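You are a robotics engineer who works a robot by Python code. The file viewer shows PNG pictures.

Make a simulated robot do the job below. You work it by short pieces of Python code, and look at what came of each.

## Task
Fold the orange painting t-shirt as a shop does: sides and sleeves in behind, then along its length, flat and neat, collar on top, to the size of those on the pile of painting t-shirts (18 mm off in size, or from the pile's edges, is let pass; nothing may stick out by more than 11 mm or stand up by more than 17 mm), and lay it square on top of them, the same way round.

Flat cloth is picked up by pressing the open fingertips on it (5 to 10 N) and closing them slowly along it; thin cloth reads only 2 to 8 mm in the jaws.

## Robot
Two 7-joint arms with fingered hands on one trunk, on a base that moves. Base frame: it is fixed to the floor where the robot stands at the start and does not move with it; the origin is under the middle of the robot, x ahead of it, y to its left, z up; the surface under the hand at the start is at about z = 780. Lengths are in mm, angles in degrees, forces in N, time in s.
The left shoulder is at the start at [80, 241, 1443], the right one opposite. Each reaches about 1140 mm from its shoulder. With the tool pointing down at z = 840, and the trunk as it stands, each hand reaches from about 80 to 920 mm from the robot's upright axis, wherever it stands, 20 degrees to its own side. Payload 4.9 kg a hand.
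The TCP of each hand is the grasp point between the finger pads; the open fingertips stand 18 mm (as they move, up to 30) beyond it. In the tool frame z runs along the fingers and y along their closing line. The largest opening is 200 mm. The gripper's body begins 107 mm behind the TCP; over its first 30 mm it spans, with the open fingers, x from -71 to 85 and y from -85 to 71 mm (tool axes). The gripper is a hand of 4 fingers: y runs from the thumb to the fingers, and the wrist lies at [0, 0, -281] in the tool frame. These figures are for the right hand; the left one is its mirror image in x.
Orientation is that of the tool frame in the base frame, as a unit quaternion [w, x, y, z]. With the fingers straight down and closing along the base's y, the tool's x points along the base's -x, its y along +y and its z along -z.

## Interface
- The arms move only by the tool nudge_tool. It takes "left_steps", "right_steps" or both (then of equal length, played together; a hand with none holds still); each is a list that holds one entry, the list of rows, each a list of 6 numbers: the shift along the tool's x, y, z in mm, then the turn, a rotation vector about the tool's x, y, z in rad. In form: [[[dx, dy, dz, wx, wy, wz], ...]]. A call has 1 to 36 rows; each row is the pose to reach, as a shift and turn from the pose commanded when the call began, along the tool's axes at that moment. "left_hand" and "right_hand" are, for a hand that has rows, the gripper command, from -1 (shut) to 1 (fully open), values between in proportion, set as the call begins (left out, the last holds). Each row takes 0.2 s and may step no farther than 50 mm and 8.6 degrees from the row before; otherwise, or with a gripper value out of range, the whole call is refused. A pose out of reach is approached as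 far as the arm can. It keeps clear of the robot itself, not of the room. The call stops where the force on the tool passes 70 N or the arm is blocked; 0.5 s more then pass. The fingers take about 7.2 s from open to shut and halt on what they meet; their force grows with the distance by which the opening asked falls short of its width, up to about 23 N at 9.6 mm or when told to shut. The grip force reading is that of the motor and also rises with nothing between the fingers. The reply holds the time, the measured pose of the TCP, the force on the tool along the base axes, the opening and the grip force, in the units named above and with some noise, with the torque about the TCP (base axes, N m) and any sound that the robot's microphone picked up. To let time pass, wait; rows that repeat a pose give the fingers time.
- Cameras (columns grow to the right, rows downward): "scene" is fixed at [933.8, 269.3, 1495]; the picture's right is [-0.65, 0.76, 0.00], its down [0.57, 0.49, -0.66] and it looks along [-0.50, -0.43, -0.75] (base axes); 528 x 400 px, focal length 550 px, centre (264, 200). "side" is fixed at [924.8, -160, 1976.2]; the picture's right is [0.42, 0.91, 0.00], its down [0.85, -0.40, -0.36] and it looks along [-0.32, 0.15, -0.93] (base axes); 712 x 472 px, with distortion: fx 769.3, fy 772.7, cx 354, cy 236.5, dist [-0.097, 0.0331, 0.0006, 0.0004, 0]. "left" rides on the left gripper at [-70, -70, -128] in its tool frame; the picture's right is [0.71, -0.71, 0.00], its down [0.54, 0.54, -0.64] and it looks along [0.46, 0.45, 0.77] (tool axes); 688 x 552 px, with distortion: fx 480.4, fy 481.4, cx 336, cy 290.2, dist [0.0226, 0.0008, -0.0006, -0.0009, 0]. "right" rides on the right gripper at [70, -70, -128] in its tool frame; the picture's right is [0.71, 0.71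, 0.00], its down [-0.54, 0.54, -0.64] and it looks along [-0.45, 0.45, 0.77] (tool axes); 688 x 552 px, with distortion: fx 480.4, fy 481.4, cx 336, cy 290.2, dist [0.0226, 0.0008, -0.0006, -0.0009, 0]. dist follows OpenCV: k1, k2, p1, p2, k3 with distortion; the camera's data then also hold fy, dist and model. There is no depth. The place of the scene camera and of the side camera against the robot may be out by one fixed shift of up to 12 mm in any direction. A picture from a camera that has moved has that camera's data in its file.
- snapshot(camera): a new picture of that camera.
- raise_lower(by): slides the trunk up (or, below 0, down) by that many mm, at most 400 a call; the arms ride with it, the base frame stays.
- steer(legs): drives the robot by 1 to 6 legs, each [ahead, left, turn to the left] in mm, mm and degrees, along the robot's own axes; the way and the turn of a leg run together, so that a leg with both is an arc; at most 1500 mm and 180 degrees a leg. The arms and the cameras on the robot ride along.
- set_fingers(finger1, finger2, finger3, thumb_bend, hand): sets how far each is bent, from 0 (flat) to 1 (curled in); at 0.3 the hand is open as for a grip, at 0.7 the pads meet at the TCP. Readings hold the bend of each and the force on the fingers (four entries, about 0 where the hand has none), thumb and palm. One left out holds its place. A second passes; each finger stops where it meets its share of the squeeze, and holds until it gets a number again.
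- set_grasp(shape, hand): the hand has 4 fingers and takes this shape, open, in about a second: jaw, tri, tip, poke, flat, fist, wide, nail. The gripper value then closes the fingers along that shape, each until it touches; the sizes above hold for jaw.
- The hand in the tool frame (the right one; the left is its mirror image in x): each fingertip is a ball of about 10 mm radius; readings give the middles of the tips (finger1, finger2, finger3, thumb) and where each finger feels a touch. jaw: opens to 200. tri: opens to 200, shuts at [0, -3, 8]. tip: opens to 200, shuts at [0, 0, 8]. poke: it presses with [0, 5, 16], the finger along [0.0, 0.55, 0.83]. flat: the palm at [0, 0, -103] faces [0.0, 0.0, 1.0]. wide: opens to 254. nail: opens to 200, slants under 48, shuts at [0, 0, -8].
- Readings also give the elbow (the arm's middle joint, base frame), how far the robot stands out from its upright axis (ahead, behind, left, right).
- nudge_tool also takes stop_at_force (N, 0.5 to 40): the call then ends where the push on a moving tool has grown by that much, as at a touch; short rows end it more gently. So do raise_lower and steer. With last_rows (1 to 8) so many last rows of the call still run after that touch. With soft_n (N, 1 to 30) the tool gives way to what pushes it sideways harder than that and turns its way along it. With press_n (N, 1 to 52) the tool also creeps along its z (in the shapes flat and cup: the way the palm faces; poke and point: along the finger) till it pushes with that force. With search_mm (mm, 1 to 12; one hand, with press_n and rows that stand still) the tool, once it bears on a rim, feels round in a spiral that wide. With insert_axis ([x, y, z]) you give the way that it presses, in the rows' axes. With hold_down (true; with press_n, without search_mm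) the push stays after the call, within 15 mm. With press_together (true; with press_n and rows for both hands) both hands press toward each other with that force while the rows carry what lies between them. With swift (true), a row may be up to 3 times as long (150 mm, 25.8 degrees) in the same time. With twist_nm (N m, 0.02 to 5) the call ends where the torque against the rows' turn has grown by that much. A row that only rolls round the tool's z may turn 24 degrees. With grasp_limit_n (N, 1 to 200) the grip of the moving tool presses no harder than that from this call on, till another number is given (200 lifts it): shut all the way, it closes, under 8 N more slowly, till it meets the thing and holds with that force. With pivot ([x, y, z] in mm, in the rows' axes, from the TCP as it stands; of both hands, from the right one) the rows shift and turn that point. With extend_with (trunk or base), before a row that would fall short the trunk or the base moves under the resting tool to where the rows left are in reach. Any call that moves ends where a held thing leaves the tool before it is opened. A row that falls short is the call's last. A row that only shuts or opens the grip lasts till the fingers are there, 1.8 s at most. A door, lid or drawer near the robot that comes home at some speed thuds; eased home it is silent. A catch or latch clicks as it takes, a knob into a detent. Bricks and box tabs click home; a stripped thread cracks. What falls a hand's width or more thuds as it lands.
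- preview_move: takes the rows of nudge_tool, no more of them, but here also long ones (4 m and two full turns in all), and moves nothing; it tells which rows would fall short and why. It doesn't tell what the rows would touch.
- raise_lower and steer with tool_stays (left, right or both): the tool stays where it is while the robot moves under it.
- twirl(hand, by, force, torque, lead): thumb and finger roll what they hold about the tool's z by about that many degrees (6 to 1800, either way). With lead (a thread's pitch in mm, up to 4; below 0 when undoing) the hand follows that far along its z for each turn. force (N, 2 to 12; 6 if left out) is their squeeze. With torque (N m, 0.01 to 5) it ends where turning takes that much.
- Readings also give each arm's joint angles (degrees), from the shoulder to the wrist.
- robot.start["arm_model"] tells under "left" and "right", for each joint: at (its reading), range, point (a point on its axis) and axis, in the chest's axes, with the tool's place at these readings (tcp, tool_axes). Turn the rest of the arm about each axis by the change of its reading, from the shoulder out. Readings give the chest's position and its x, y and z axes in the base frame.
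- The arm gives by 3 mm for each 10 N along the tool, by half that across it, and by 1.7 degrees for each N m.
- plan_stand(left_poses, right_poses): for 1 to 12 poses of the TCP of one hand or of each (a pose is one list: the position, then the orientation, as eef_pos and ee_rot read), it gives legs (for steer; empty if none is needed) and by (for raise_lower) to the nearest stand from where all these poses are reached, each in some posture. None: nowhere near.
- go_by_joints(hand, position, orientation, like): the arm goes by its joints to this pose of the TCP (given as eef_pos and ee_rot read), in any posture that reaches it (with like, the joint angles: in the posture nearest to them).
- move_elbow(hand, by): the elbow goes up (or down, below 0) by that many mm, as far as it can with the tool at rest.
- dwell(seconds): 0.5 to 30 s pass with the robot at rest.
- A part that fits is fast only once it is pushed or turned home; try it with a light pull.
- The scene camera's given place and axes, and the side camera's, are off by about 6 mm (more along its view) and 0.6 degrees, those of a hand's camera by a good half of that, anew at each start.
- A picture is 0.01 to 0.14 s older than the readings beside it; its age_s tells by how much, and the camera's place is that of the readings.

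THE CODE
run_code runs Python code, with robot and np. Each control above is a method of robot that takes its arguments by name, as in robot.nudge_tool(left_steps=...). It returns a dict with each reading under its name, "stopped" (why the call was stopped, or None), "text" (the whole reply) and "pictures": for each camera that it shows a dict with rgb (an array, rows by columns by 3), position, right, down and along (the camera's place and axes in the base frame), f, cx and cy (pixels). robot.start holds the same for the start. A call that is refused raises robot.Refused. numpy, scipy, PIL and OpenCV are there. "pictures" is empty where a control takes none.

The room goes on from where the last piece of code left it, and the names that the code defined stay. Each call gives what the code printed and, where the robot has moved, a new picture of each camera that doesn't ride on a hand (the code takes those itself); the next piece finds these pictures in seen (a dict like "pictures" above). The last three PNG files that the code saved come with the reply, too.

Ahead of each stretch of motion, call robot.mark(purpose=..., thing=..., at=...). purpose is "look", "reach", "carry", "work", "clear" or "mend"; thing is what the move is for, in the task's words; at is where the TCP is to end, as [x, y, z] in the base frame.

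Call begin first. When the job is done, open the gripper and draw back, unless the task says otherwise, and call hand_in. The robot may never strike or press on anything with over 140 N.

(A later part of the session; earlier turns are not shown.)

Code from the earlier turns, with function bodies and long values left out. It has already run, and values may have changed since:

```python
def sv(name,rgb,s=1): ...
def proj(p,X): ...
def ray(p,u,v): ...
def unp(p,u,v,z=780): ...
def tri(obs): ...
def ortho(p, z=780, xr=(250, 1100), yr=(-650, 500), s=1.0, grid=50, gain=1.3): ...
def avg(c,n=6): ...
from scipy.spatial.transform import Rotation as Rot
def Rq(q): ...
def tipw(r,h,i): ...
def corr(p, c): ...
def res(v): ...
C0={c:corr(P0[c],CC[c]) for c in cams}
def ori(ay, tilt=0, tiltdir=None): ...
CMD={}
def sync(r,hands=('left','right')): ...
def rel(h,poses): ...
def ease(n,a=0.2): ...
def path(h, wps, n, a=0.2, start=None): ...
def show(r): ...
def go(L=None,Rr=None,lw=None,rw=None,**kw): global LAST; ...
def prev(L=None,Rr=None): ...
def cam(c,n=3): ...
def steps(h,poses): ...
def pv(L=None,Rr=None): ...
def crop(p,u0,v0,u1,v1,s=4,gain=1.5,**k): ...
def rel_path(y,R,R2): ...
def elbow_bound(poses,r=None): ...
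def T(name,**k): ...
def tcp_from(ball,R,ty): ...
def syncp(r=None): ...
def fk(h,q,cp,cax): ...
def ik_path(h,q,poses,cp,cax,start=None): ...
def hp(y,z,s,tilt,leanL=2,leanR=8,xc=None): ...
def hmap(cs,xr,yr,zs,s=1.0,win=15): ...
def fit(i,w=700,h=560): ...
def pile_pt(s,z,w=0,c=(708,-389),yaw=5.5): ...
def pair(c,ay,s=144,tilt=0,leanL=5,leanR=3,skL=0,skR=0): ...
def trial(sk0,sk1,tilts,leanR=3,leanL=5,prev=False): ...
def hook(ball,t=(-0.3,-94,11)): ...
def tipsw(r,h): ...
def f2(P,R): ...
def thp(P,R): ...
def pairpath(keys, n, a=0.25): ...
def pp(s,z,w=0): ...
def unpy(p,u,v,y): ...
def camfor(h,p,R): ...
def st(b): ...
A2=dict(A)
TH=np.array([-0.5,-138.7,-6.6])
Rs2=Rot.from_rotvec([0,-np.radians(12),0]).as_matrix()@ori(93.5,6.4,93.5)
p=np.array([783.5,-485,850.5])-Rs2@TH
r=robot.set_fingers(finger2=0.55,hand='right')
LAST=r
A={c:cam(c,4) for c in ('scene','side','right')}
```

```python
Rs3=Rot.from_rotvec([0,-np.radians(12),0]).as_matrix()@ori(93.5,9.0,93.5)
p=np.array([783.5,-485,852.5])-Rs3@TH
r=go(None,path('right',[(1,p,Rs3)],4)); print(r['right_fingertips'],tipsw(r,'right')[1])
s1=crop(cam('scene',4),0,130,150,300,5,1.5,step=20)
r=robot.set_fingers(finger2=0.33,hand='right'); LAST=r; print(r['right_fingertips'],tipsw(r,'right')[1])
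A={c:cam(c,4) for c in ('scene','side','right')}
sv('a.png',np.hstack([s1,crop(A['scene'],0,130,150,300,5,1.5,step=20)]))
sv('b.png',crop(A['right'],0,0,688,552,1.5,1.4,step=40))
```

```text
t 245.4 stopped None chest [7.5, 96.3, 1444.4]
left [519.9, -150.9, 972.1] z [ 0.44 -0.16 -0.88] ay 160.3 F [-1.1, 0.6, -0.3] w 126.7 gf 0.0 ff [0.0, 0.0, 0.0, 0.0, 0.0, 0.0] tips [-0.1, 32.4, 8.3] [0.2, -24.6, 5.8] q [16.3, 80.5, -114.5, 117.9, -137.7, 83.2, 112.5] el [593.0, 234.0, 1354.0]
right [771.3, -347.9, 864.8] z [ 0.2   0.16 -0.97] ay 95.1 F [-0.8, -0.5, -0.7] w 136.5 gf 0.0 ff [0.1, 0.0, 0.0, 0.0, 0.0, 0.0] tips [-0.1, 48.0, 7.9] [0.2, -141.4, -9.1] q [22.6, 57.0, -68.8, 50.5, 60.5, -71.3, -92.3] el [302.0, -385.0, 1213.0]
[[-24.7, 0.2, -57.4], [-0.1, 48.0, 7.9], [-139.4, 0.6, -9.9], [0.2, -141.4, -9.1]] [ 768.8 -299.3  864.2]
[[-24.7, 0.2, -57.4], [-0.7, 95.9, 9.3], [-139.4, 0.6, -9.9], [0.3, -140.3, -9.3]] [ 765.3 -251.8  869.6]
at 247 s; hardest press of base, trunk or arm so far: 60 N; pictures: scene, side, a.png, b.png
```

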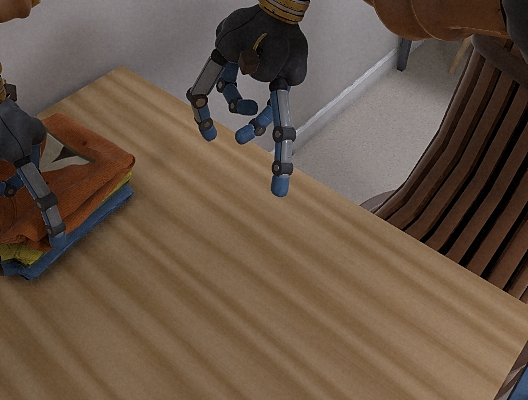

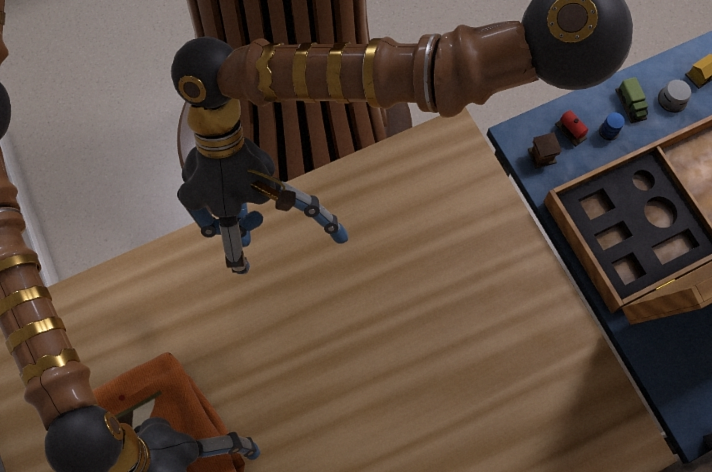

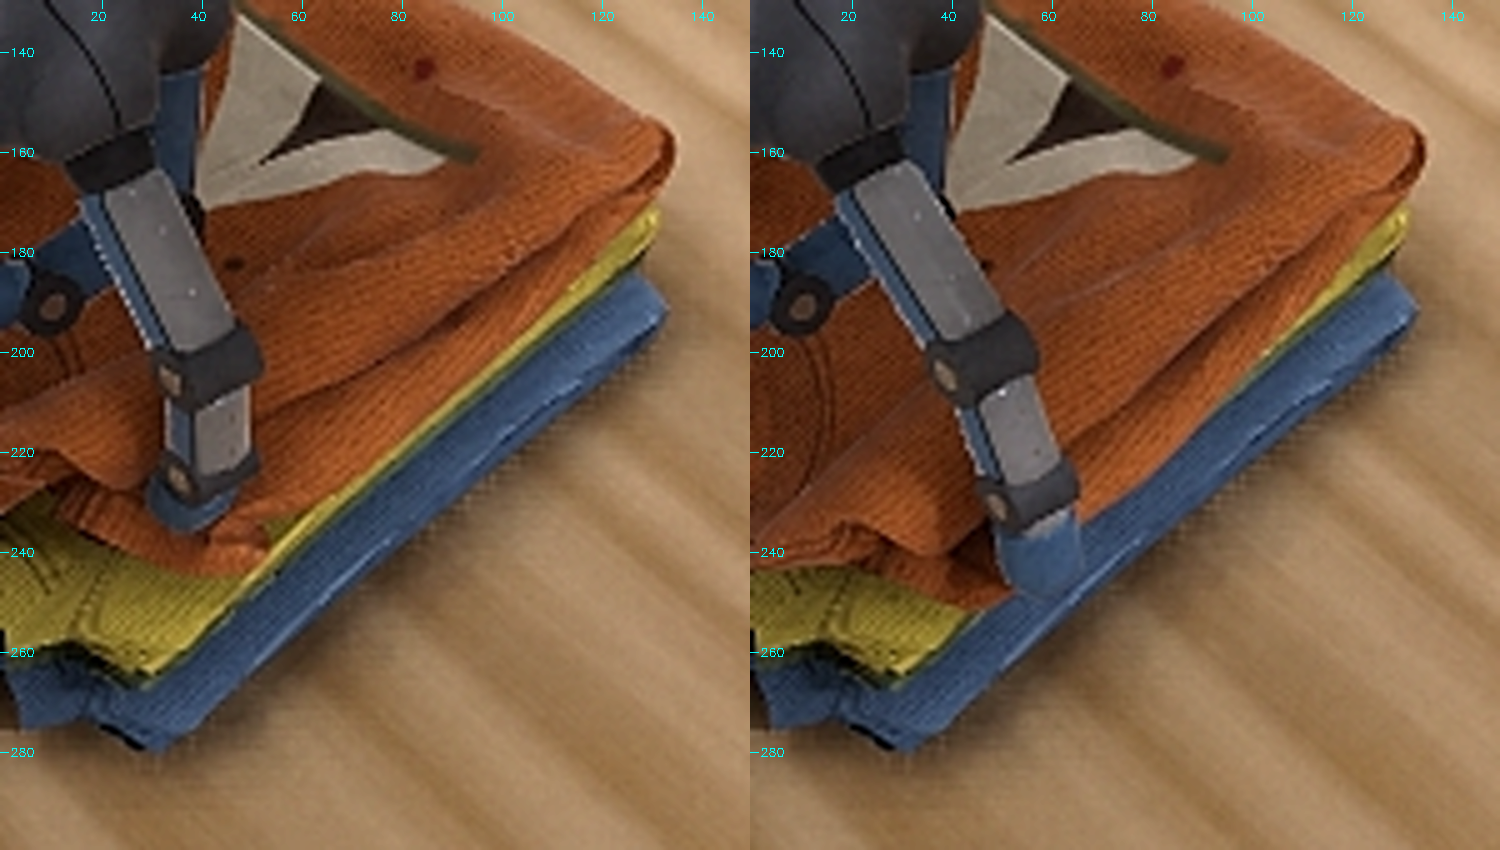

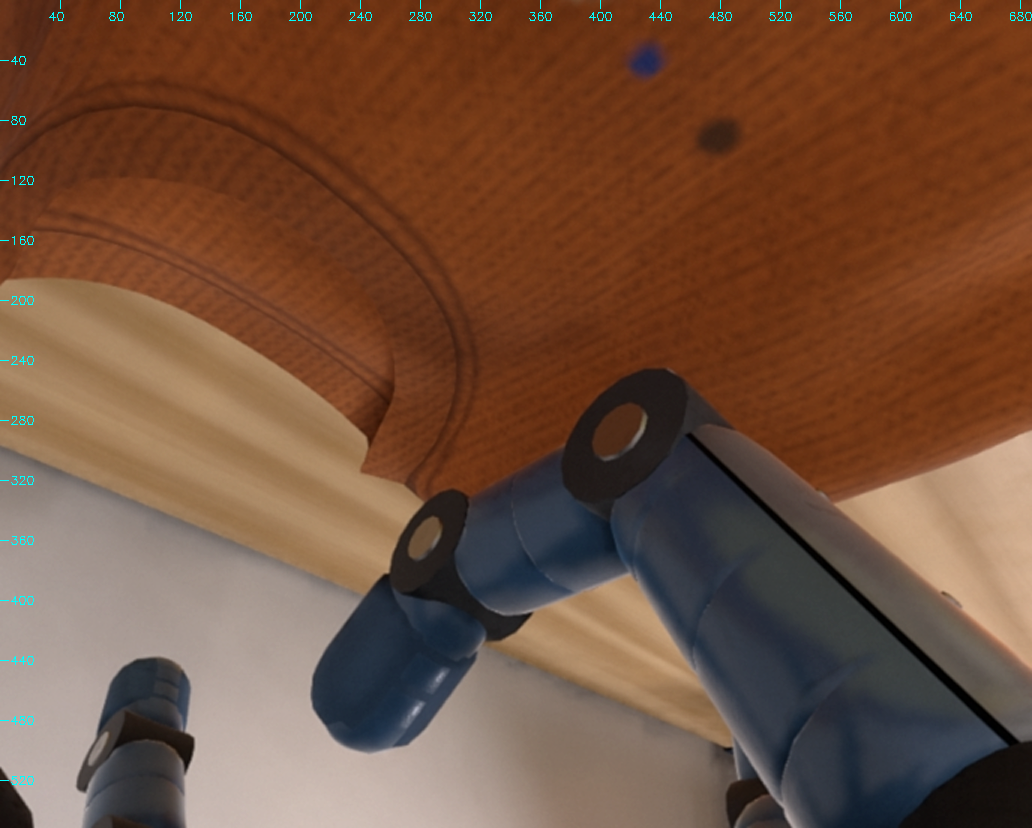

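```python
robot.mark(purpose="mend",thing="orange painting t-shirt (splayed side folds)",at=[745,-420,985])
p0=CMD['right'][0].copy()
Rp=path('right',[(0.14,p0+[0,-10,10],Rs3),(0.4,p0+[-5,-28,55],Rs3),(1,(745,-430,1000),ori(108,20,-35))],11)
print(steps('right',Rp),elbow_bound(Rp),pv(None,Rp))
r=go(None,Rp); print(tipsw(r,'right'))
A={c:cam(c,5) for c in ('scene','side','right')}
sv('a.png',crop(A['scene'],0,100,150,300,5.5,1.5,step=20))
sv('b.png',crop(A['right'],0,0,688,552,1.7,1.4,step=40))
sv('c.png',np.hstack([ortho(A[c],857,(560,880),(-530,-240),2.8,25,1.4) for c in ('side','right')]))
```

```text
(22.0, 4.6) -493 every row is in reach
t 250.2 stopped None chest [7.0, 96.0, 1443.7]
left [519.7, -151.1, 972.1] z [ 0.44 -0.16 -0.88] ay 160.3 F [-1.1, 0.4, -0.5] w 126.7 gf 0.2 ff [0.1, 0.0, 0.0, 0.0, 0.1, 0.0] tips [-0.1, 32.4, 8.3] [0.2, -24.6, 5.8] q [16.3, 80.6, -114.4, 117.9, -137.6, 83.2, 112.5] el [593.0, 234.0, 1354.0]
right [745.1, -431.1, 999.4] z [ 0.28 -0.19 -0.94] ay 106.2 F [-0.8, -0.3, -1.6] w 134.4 gf 0.1 ff [0.1, 0.0, 0.0, 0.0, 0.1, 0.0] tips [0.5, 102.2, 7.3] [0.4, -137.9, -7.5] q [35.4, 64.0, -78.3, 77.0, 45.9, -82.3, -89.6] el [257.0, -465.0, 1254.9]
[[ 751.9 -411.7 1058.4]
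 [ 719.2 -338.2  964.9]
 [ 870.8 -383.  1037.1]
 [ 779.6 -557.3 1043.6]]
at 250 s; hardest press of base, trunk or arm so far: 60 N; pictures: scene, side, a.png, b.png, c.png
```

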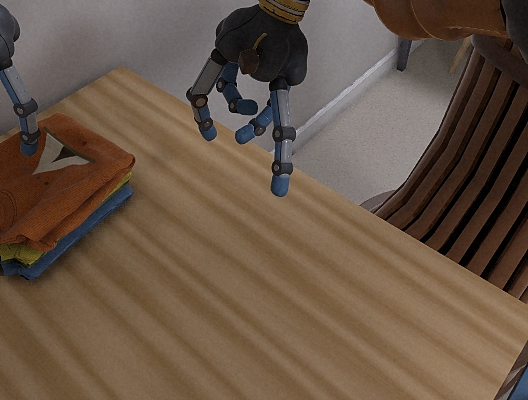

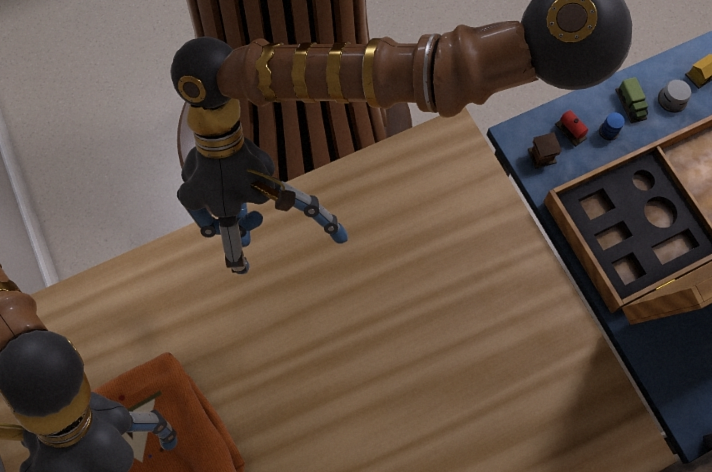

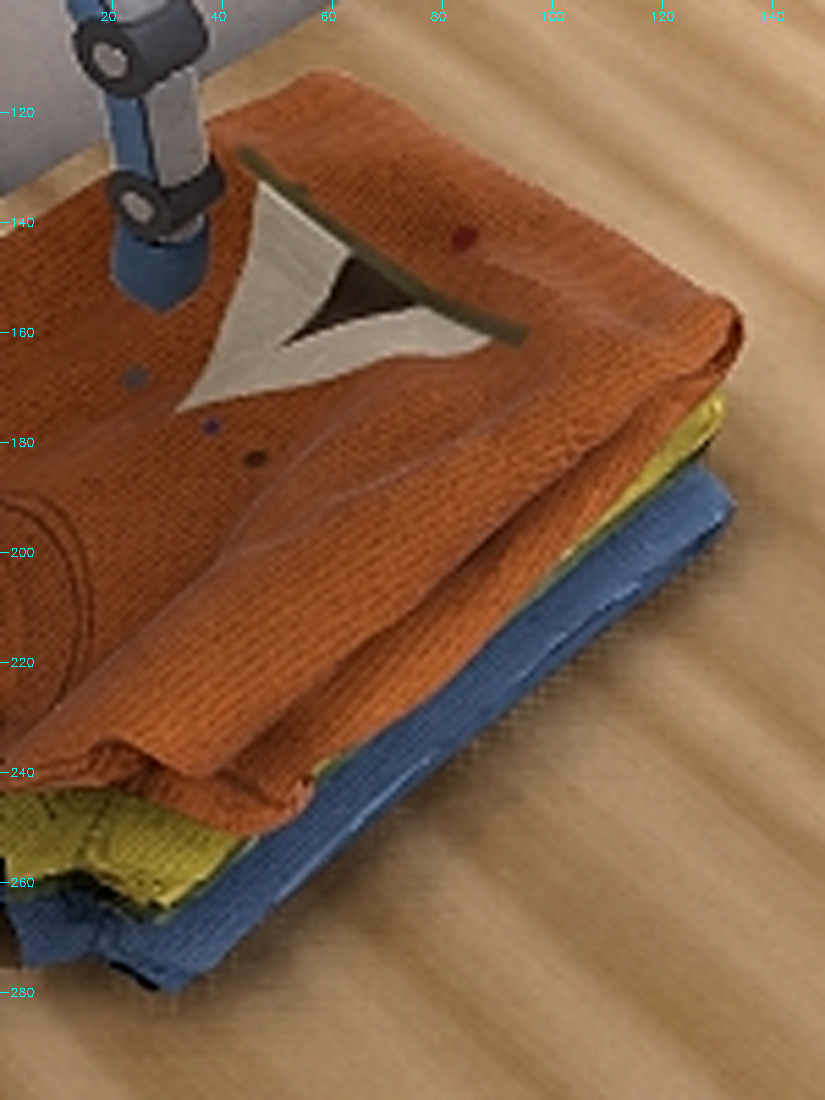

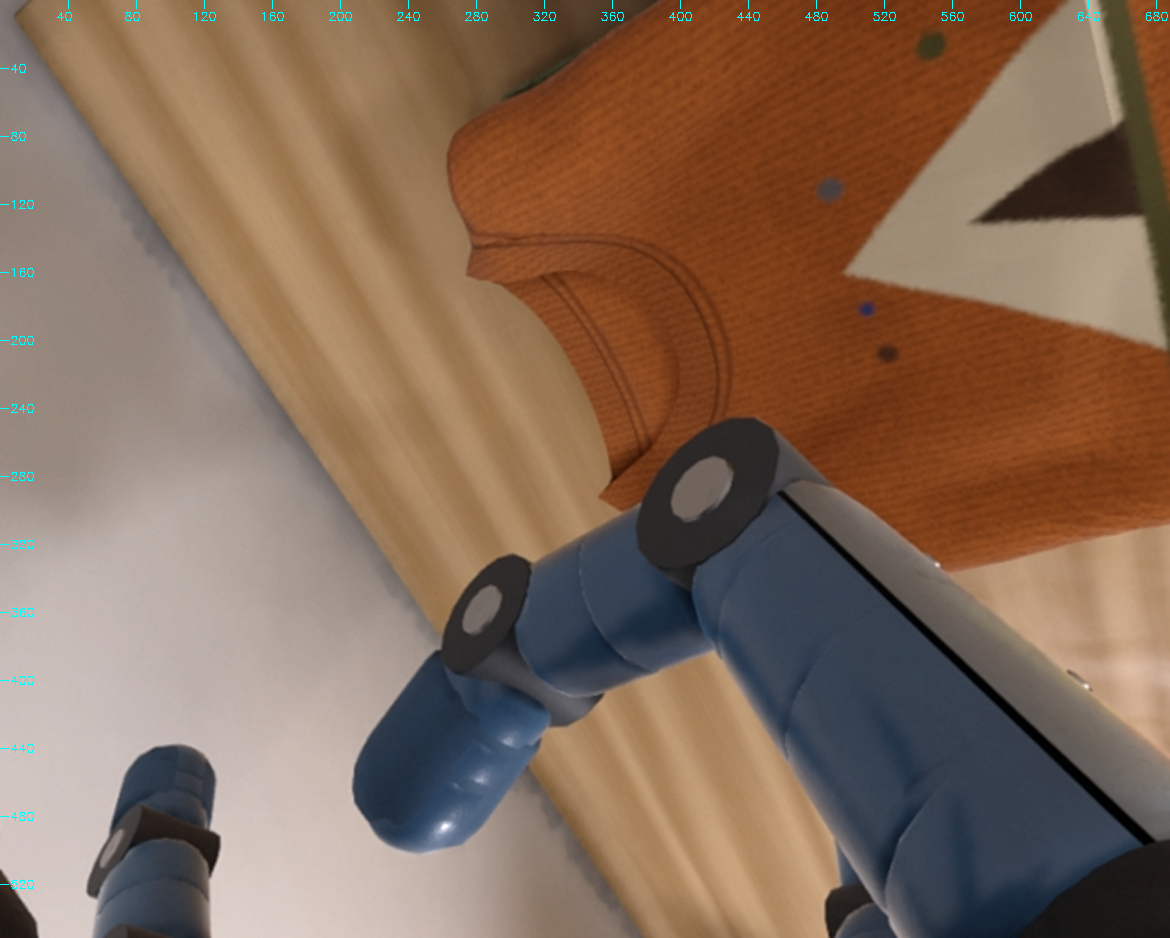

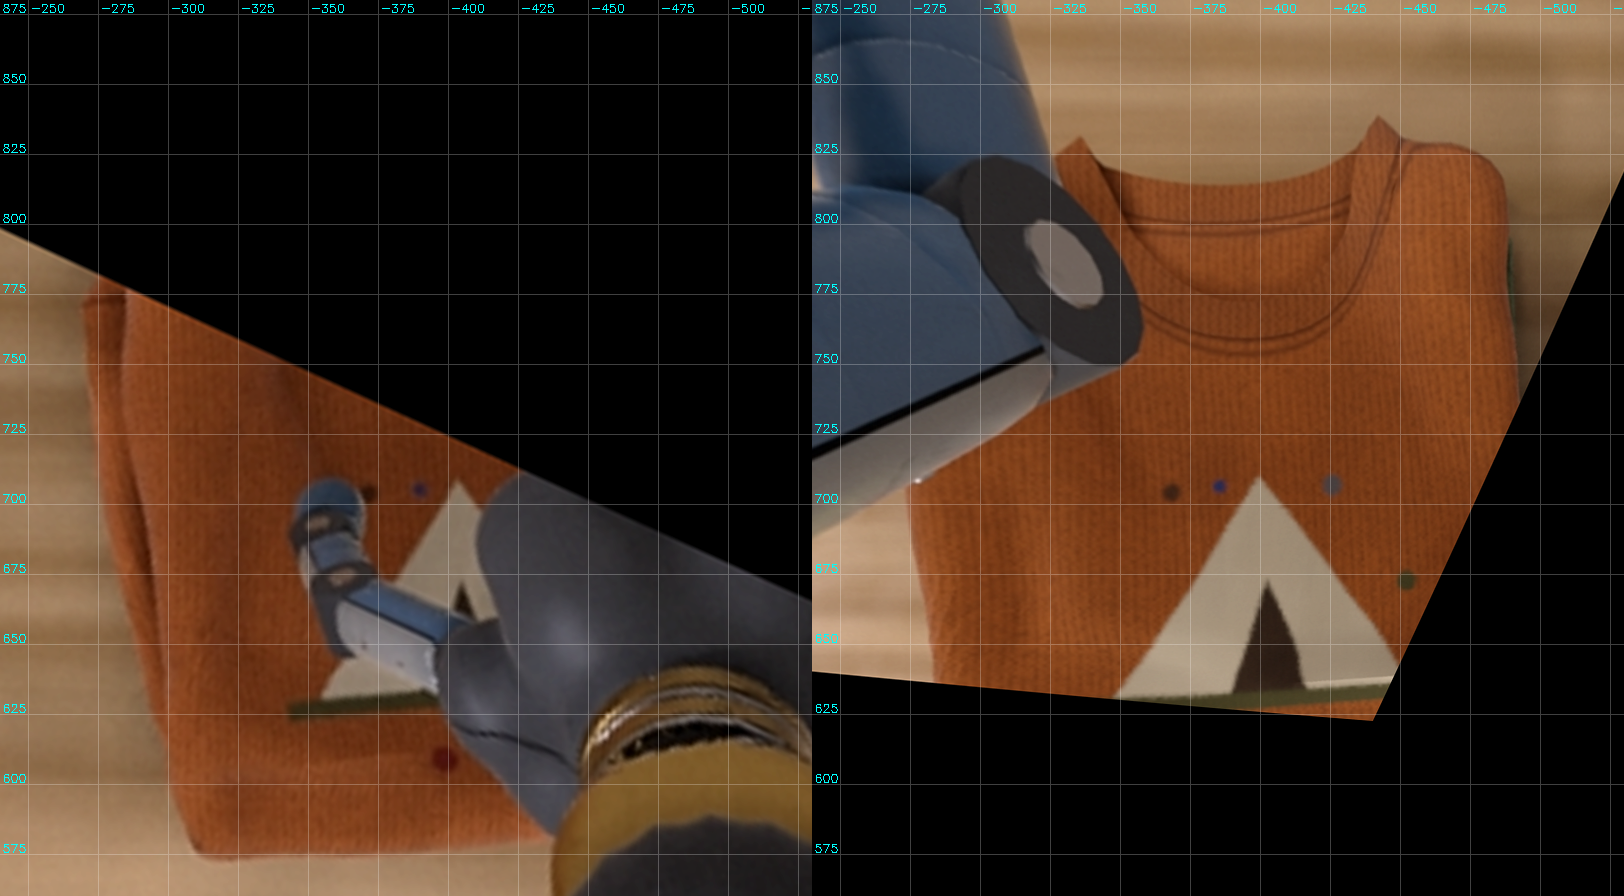

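```python
def oriT(ay,leanx,tilt):
    # closing axis heading ay; leanx: fingers toward heading ay-90 (about the closing axis); tilt>0: fingers toward tool -y
    return ori(ay,tilt,ay+180)@Rot.from_rotvec([0,-np.radians(leanx),0]).as_matrix()
RLo=oriT(88,20,12); RRo=oriT(95,24,4)
print(np.round(RLo[:,2],2),np.round(RRo[:,2],2))
def at(P,R,t=(0,0,8)): return (np.asarray(P,float)-R@np.array(t,float),R)
Lg=at((768,-274,871),RLo,(0,10,8)); Rg=at((803,-497,859),RRo,(0,-10,8))
Lu=(Lg[0]+[-8,6,45],RLo); Ru=(Rg[0]+[-10,0,55],RRo)
n=16
Lp=path('left',[(0.6,(690,-205,965),ori(110,24,-25)),(1,*Lu)],n); Rp=path('right',[(1,*Ru)],n)
print(steps('left',Lp),steps('right',Rp),elbow_bound(Rp),pv(Lp+[Lg],Rp+[Rg]))
# flip
def flip(hs):
    L=[];R=[]
    for (s,z,w) in hs:
        L.append(at(pile_pt(s,z,104+w,(710,-392),6.5),oriT(88,20,12))); R.append(at(pile_pt(s+(10 if s>-100 else -8),z-6*(s>0),-102+w,(710,-392),6.5),oriT(95,22,8)))
    return L,R
FL,FR=flip([(55,905,0),(0,975,2),(-70,1012,5),(-130,1015,8),(-200,975,13),(-255,900,18),(-285,815,22)])
print(pv([Lu,Lg]+FL,[Ru,Rg]+FR))
sq=[Ru,Rg]+FR
for p,o in zip(sq,ik_path('right',LAST['right_joint angles'],sq,LAST['chest position'],LAST['chest axes'])): print(np.round(p[0]),o,elbow_bound([p]))
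```

```text
[ 0.33 -0.21 -0.92] [ 0.41 -0.03 -0.91]
(23.5, 6.0) (7.8, 1.4) -493 every row is in reach
every row is in reach
[ 789. -487.  921.] (array([ 32.,  59., -71.,  56.,  52., -63., -96.]), array([ 263., -440., 1223.]), 0) -478
[ 799. -487.  866.] (array([  27.,   58.,  -70.,   45.,   54.,  -56., -101.]), array([ 285., -411., 1217.]), 0) -443
[ 783. -485.  906.] (array([ 32.,  59., -73.,  57.,  48., -63., -93.]), array([ 265., -436., 1220.]), 0) -471
[ 728. -489.  982.] (array([ 43.,  59., -74.,  77.,  47., -74., -88.]), array([ 206., -483., 1221.]), 0) -531
[ 658. -494. 1019.] (array([ 53.,  57., -76.,  92.,  47., -81., -86.]), array([ 143., -509., 1210.]), 0) -569
[ 580. -500. 1022.] (array([ 64.,  54., -80., 104.,  46., -85., -87.]), array([  70., -516., 1187.]), 0) -592
[ 510. -503.  982.] (array([ 76.,  49., -87., 111.,  43., -84., -90.]), array([  -3., -498., 1153.]), 0) -601
[ 455. -504.  907.] (array([ 89.,  44., -97., 112.,  38., -78., -95.]), array([ -65., -461., 1120.]), 0) -601
[ 425. -504.  822.] (array([  96.,   41., -106.,  106.,   34.,  -69.,  -99.]), array([ -95., -428., 1098.]), 0) -596
at 250 s; hardest press of base, trunk or arm so far: 60 N; pictures: scene, side
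```

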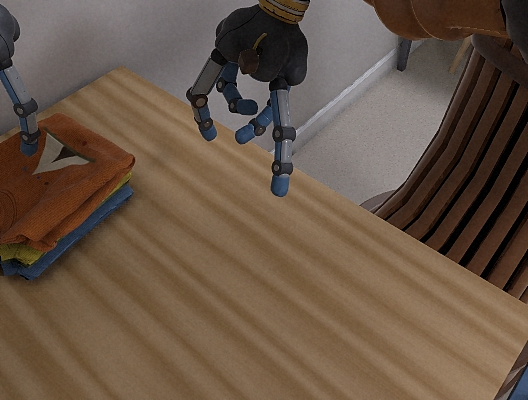

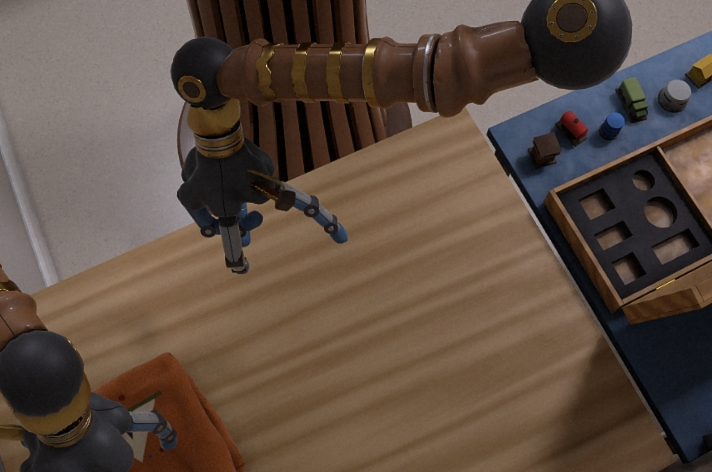

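```python
robot.mark(purpose="mend",thing="orange painting t-shirt (shoulder corners)",at=[785,-385,870])
r=robot.set_fingers(finger2=0.59,thumb_bend=0.70,hand='right')
r=robot.set_fingers(finger2=0.70,thumb_bend=0.58,hand='left'); LAST=r
r=go(Lp,Rp); print(tipsw(r,'left'),tipsw(r,'right'))
A={c:cam(c,4) for c in ('scene','side','left','right')}
sv('a.png',np.hstack([crop(A[h],0,0,688,552,1.25,1.5,step=40) for h in ('left','right')]))
sv('b.png',crop(A['scene'],0,100,150,300,5,1.5,step=20))
sv('c.png',np.hstack([ortho(A[c],865,(660,880),(-530,-240),2.8,25,1.4) for c in ('left','right')]))
```

```text
t 256.5 stopped None chest [7.8, 95.0, 1444.1]
left [756.8, -277.1, 921.9] z [ 0.34 -0.2  -0.92] ay 88.3 F [-3.0, 0.4, -0.9] w 131.2 gf 0.0 ff [0.0, 0.0, 0.0, 0.1, 0.0, 0.0] tips [0.2, 10.7, 7.5] [0.0, -42.5, 7.3] q [2.9, 85.5, -121.2, 67.1, -106.7, 47.7, 8.7] el [572.0, 135.0, 1388.0]
right [788.7, -488.3, 919.0] z [ 0.41 -0.02 -0.91] ay 94.9 F [-2.0, 0.1, 0.0] w 52.8 gf 0.0 ff [0.0, 0.1, 0.0, 0.1, 0.0, 0.0] tips [-0.5, 38.0, 8.2] [0.0, -6.0, 5.3] q [33.4, 58.8, -71.3, 57.7, 52.5, -63.0, -95.4] el [257.0, -443.0, 1224.0]
[[ 884.7 -269.8  978.2]
 [ 759.5 -268.1  912.8]
 [ 762.9 -264.8  982.6]
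 [ 758.  -320.2  923.8]] [[ 787.7 -484.2  981.3]
 [ 789.3 -450.6  909.3]
 [ 911.3 -473.1  984.3]
 [ 791.4 -494.4  914.5]]
at 256 s; hardest press of base, trunk or arm so far: 60 N; pictures: scene, side, a.png, b.png, c.png
```

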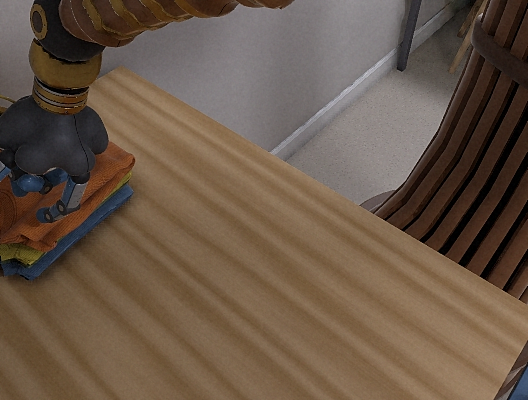

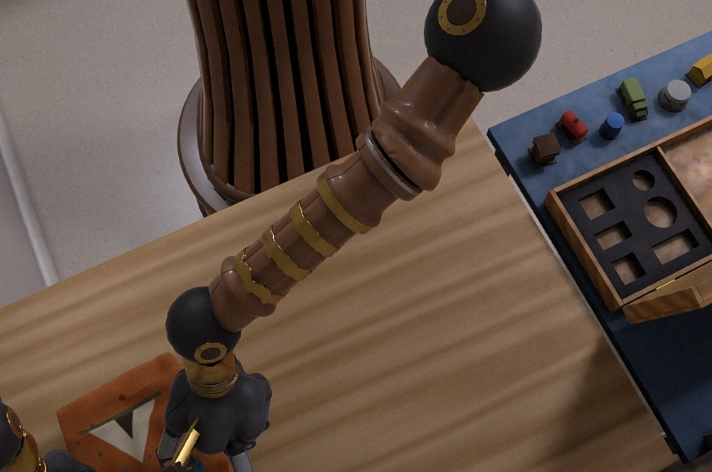

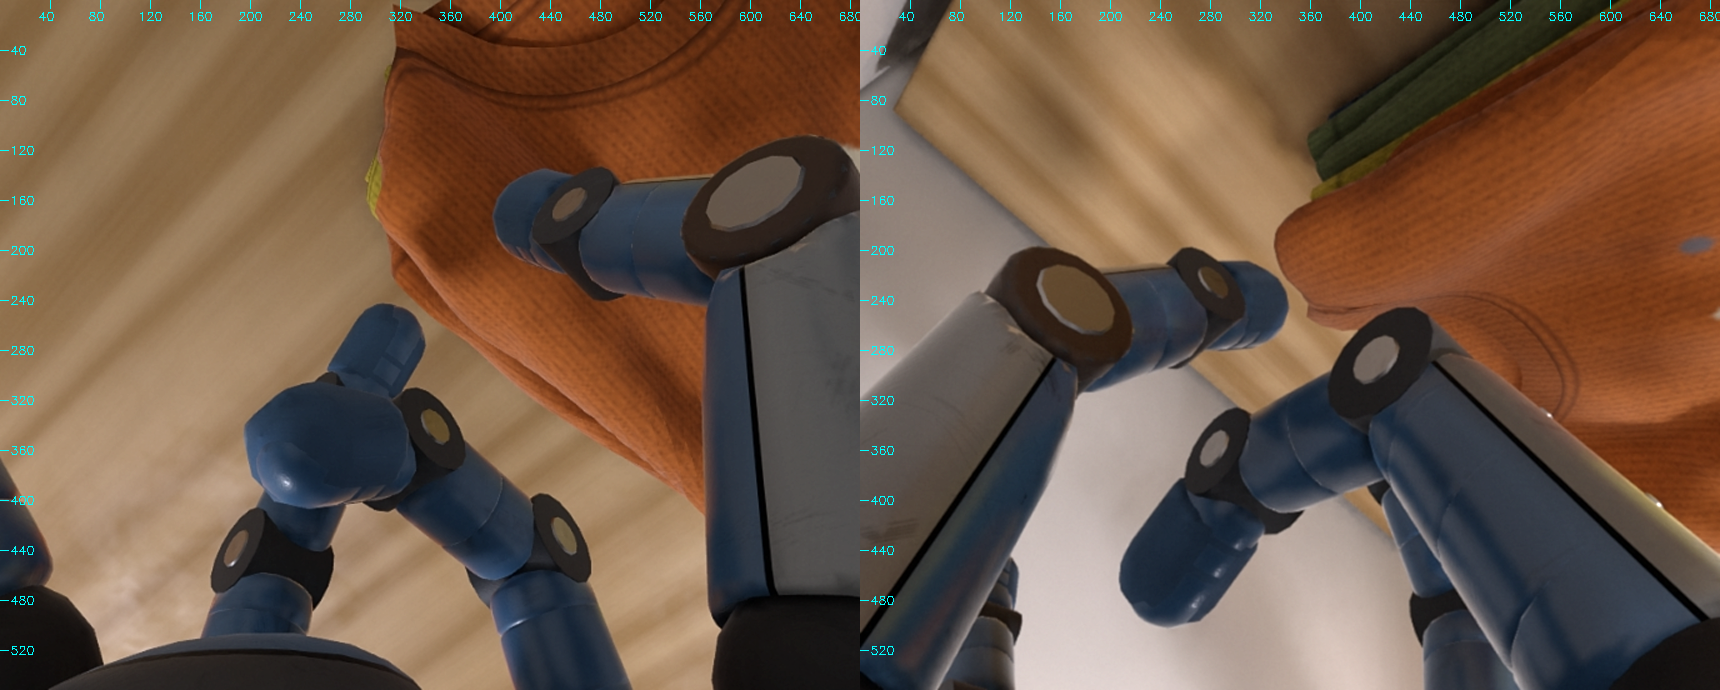

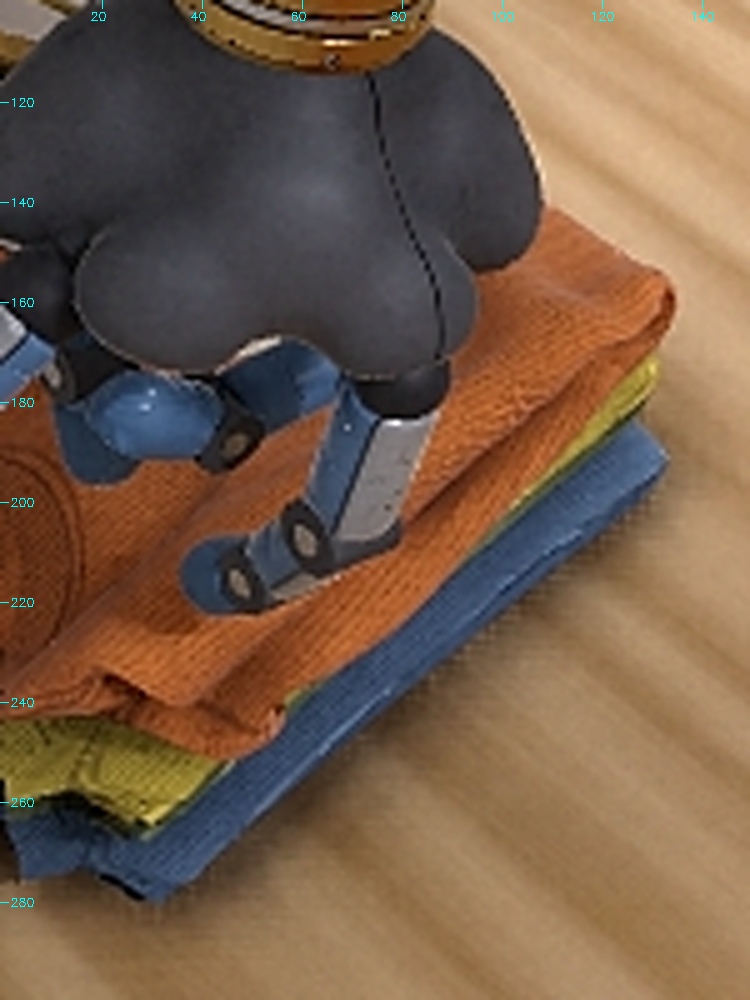

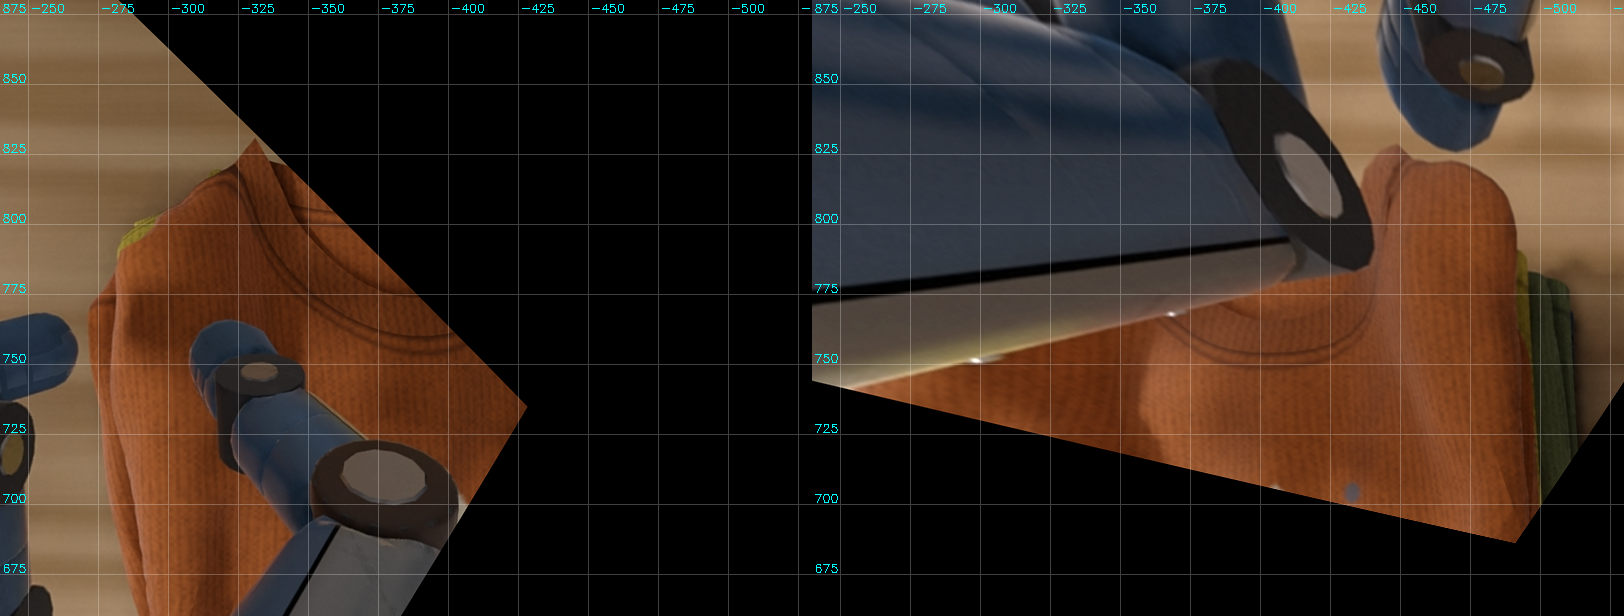

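```python
Lg=at((773,-271,872),RLo,(0,10.7,7.5)); Rg=at((802,-497,860),RRo,(0,-6,5.3))
r=go(path('left',[(1,*Lg)],7),path('right',[(1,*Rg)],7)); print(tipsw(r,'left'),tipsw(r,'right'))
A={c:cam(c,3) for c in ('scene','left','right')}
i1=np.hstack([crop(A[h],140,80,560,440,1.9,1.6,step=40) for h in ('left','right')])
sv('a.png',i1); sv('b.png',crop(A['scene'],0,150,130,300,5.5,1.5,step=20))
```

```text
t 258.3 stopped None chest [7.0, 96.0, 1444.2]
left [770.3, -280.0, 877.1] z [ 0.33 -0.2  -0.92] ay 87.8 F [-0.9, -2.0, 1.1] w 131.2 gf 0.0 ff [0.0, 0.0, 0.1, 0.0, 0.0, 0.0] tips [0.2, 10.7, 7.5] [0.0, -42.5, 7.3] q [0.4, 80.6, -121.3, 58.4, -105.6, 44.8, 3.4] el [558.0, 119.0, 1350.0]
right [799.4, -491.3, 866.1] z [ 0.41 -0.02 -0.91] ay 95.0 F [-1.1, 1.3, 7.6] w 52.8 gf 0.1 ff [0.0, 0.0, 0.0, 0.0, 0.0, 0.1] tips [-2.3, 37.4, 7.2] [0.0, -6.0, 5.3] q [28.0, 57.6, -69.3, 45.9, 54.2, -56.4, -101.3] el [280.0, -414.0, 1217.0]
[[ 898.3 -273.8  933.3]
 [ 773.  -271.   868. ]
 [ 776.6 -267.8  937.8]
 [ 771.2 -323.1  878.9]] [[ 798.4 -487.5  928.5]
 [ 801.2 -454.   858.2]
 [ 922.  -476.   931.5]
 [ 802.1 -497.4  861.6]]
at 259 s; hardest press of base, trunk or arm so far: 60 N; pictures: scene, side, a.png, b.png
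```

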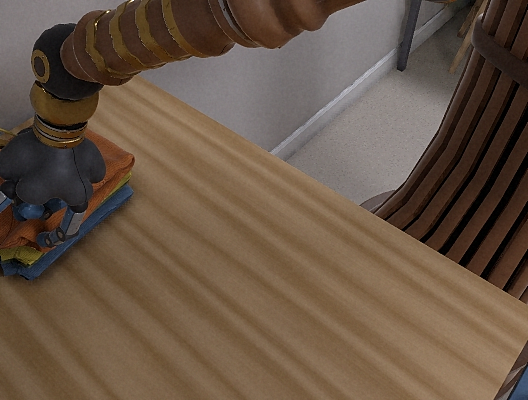

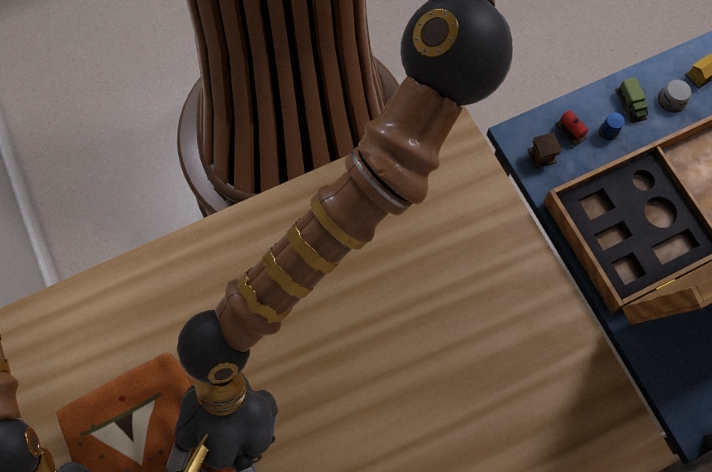

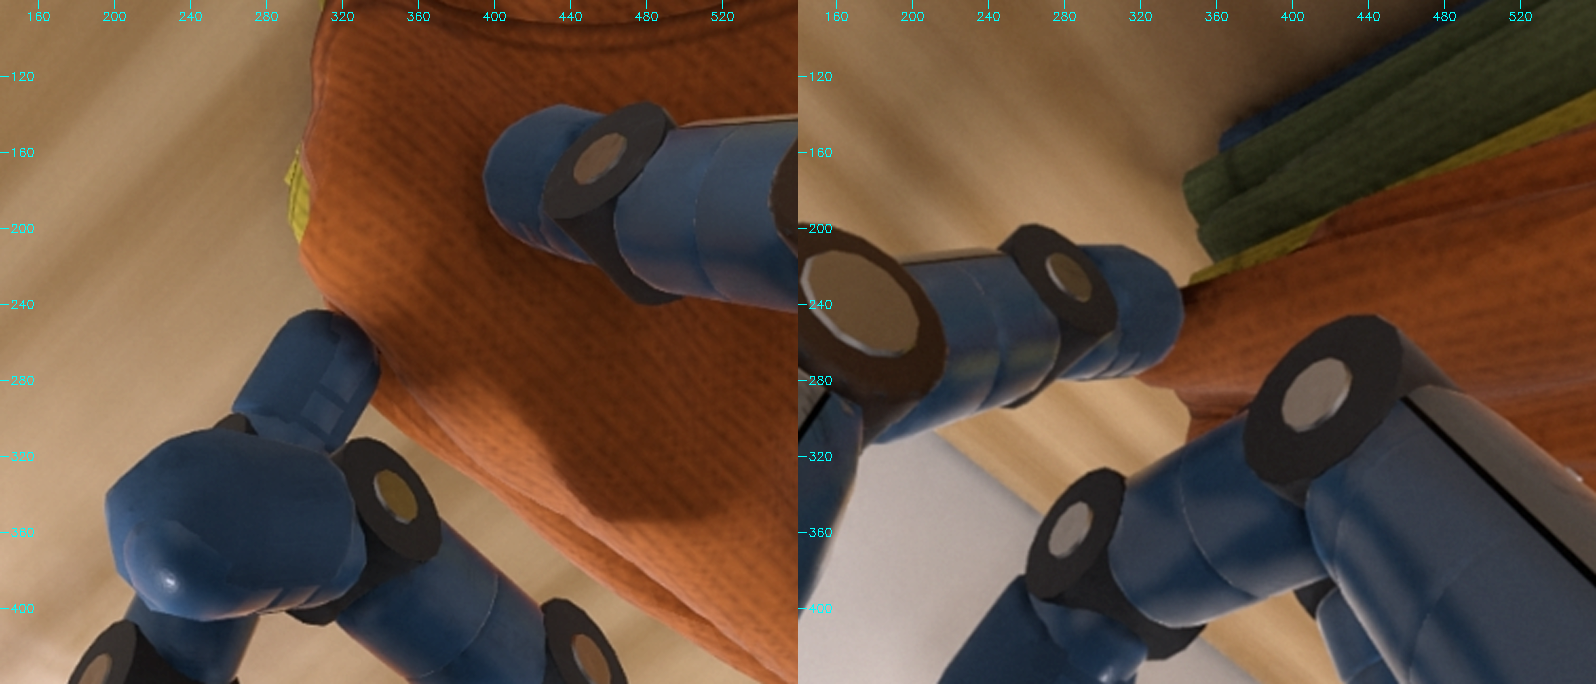

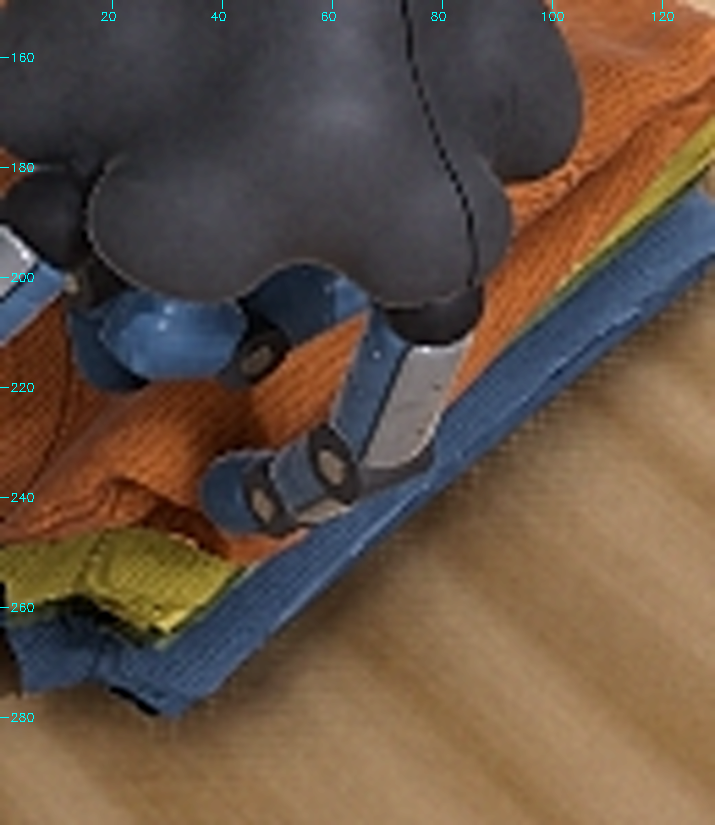

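```python
r=go([(CMD['left'][0]+[0,-1,-1.5],RLo)],[(CMD['right'][0]+[0,0,2.5],RRo)])
r=robot.set_fingers(thumb_bend=0.72,hand='left')
r=robot.set_fingers(finger2=0.72,hand='right')
r=robot.set_fingers(finger2=0.715,thumb_bend=0.725,hand='left')
r=robot.set_fingers(finger2=0.725,thumb_bend=0.71,hand='right'); LAST=r; show(r)
A={c:cam(c,3) for c in ('scene','left','right')}
i1=np.hstack([crop(A[h],140,80,560,440,1.9,1.6,step=40) for h in ('left','right')])
sv('a.png',i1)
Lp=path('left',[(1,CMD['left'][0]+[-18,-3,55],RLo)],6); Rp=path('right',[(1,CMD['right'][0]+[-18,0,58],RRo)],6)
r=go(Lp,Rp)
A={c:cam(c,3) for c in ('scene','left','right')}
sv('b.png',np.hstack([crop(A[h],0,0,688,552,1.2,1.6,step=40) for h in ('left','right')]))
sv('c.png',crop(A['scene'],0,130,150,300,5,1.5,step=20))
```

```text
t 259.3 stopped None chest [7.3, 95.4, 1444.1]
left [770.2, -281.9, 875.5] z [ 0.33 -0.2  -0.92] ay 87.8 F [0.0, -0.7, 0.8] w 131.2 gf 0.0 ff [0.0, 0.0, 0.0, 0.0, 0.1, 0.0] tips [0.2, 10.7, 7.5] [0.0, -42.5, 7.3] q [0.1, 80.4, -121.3, 58.0, -105.6, 44.7, 3.4] el [557.0, 117.0, 1349.0]
right [799.9, -491.6, 867.0] z [ 0.41 -0.02 -0.91] ay 95.0 F [-0.7, -0.1, 3.6] w 52.8 gf 0.0 ff [0.0, 0.0, 0.1, 0.0, 0.0, 0.0] tips [-2.3, 37.4, 7.2] [0.0, -6.0, 5.3] q [28.0, 57.6, -69.3, 46.1, 54.0, -56.6, -101.1] el [280.0, -414.0, 1217.0]
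t 264.9 stopped None chest [7.9, 95.1, 1444.1]
left [770.4, -282.0, 875.4] z [ 0.33 -0.2  -0.92] ay 87.8 F [-0.1, -1.2, 1.3] w 125.3 gf 0.0 ff [0.0, 0.0, 0.0, 0.1, 0.0, 0.1] tips [1.1, 13.2, 10.6] [0.0, -8.9, 6.7] q [0.2, 80.5, -121.3, 58.2, -105.7, 44.7, 3.5] el [557.0, 118.0, 1349.0]
right [799.2, -491.6, 865.8] z [ 0.41 -0.02 -0.91] ay 94.8 F [-0.7, -1.5, 0.8] w 53.2 gf 0.2 ff [0.0, 0.0, 0.0, 0.1, 0.1, 0.0] tips [-1.3, 9.2, 6.7] [0.4, -7.3, 5.8] q [28.2, 57.5, -69.5, 46.5, 53.5, -56.6, -100.5] el [279.0, -415.0, 1216.0]
t 266.6 stopped None chest [7.6, 95.0, 1444.2]
left [752.8, -284.5, 930.4] z [ 0.34 -0.2  -0.92] ay 87.8 F [-2.1, -0.5, 1.0] w 125.3 gf 0.0 ff [0.0, 0.0, 0.1, 0.0, 0.1, 0.0] tips [1.1, 13.2, 10.6] [0.0, -8.9, 6.7] q [2.1, 86.4, -121.4, 67.2, -105.6, 47.8, 8.4] el [571.0, 129.0, 1395.0]
right [780.8, -492.2, 923.7] z [ 0.41 -0.02 -0.91] ay 94.8 F [-1.8, -1.0, -1.4] w 53.2 gf 0.1 ff [0.1, 0.0, 0.0, 0.1, 0.1, 0.0] tips [-0.5, 8.9, 6.9] [0.4, -7.3, 5.8] q [35.0, 58.6, -71.7, 59.9, 52.2, -63.9, -95.0] el [248.0, -449.0, 1222.0]
at 267 s; hardest press of base, trunk or arm so far: 60 N; pictures: scene, side, a.png, b.png, c.png
```

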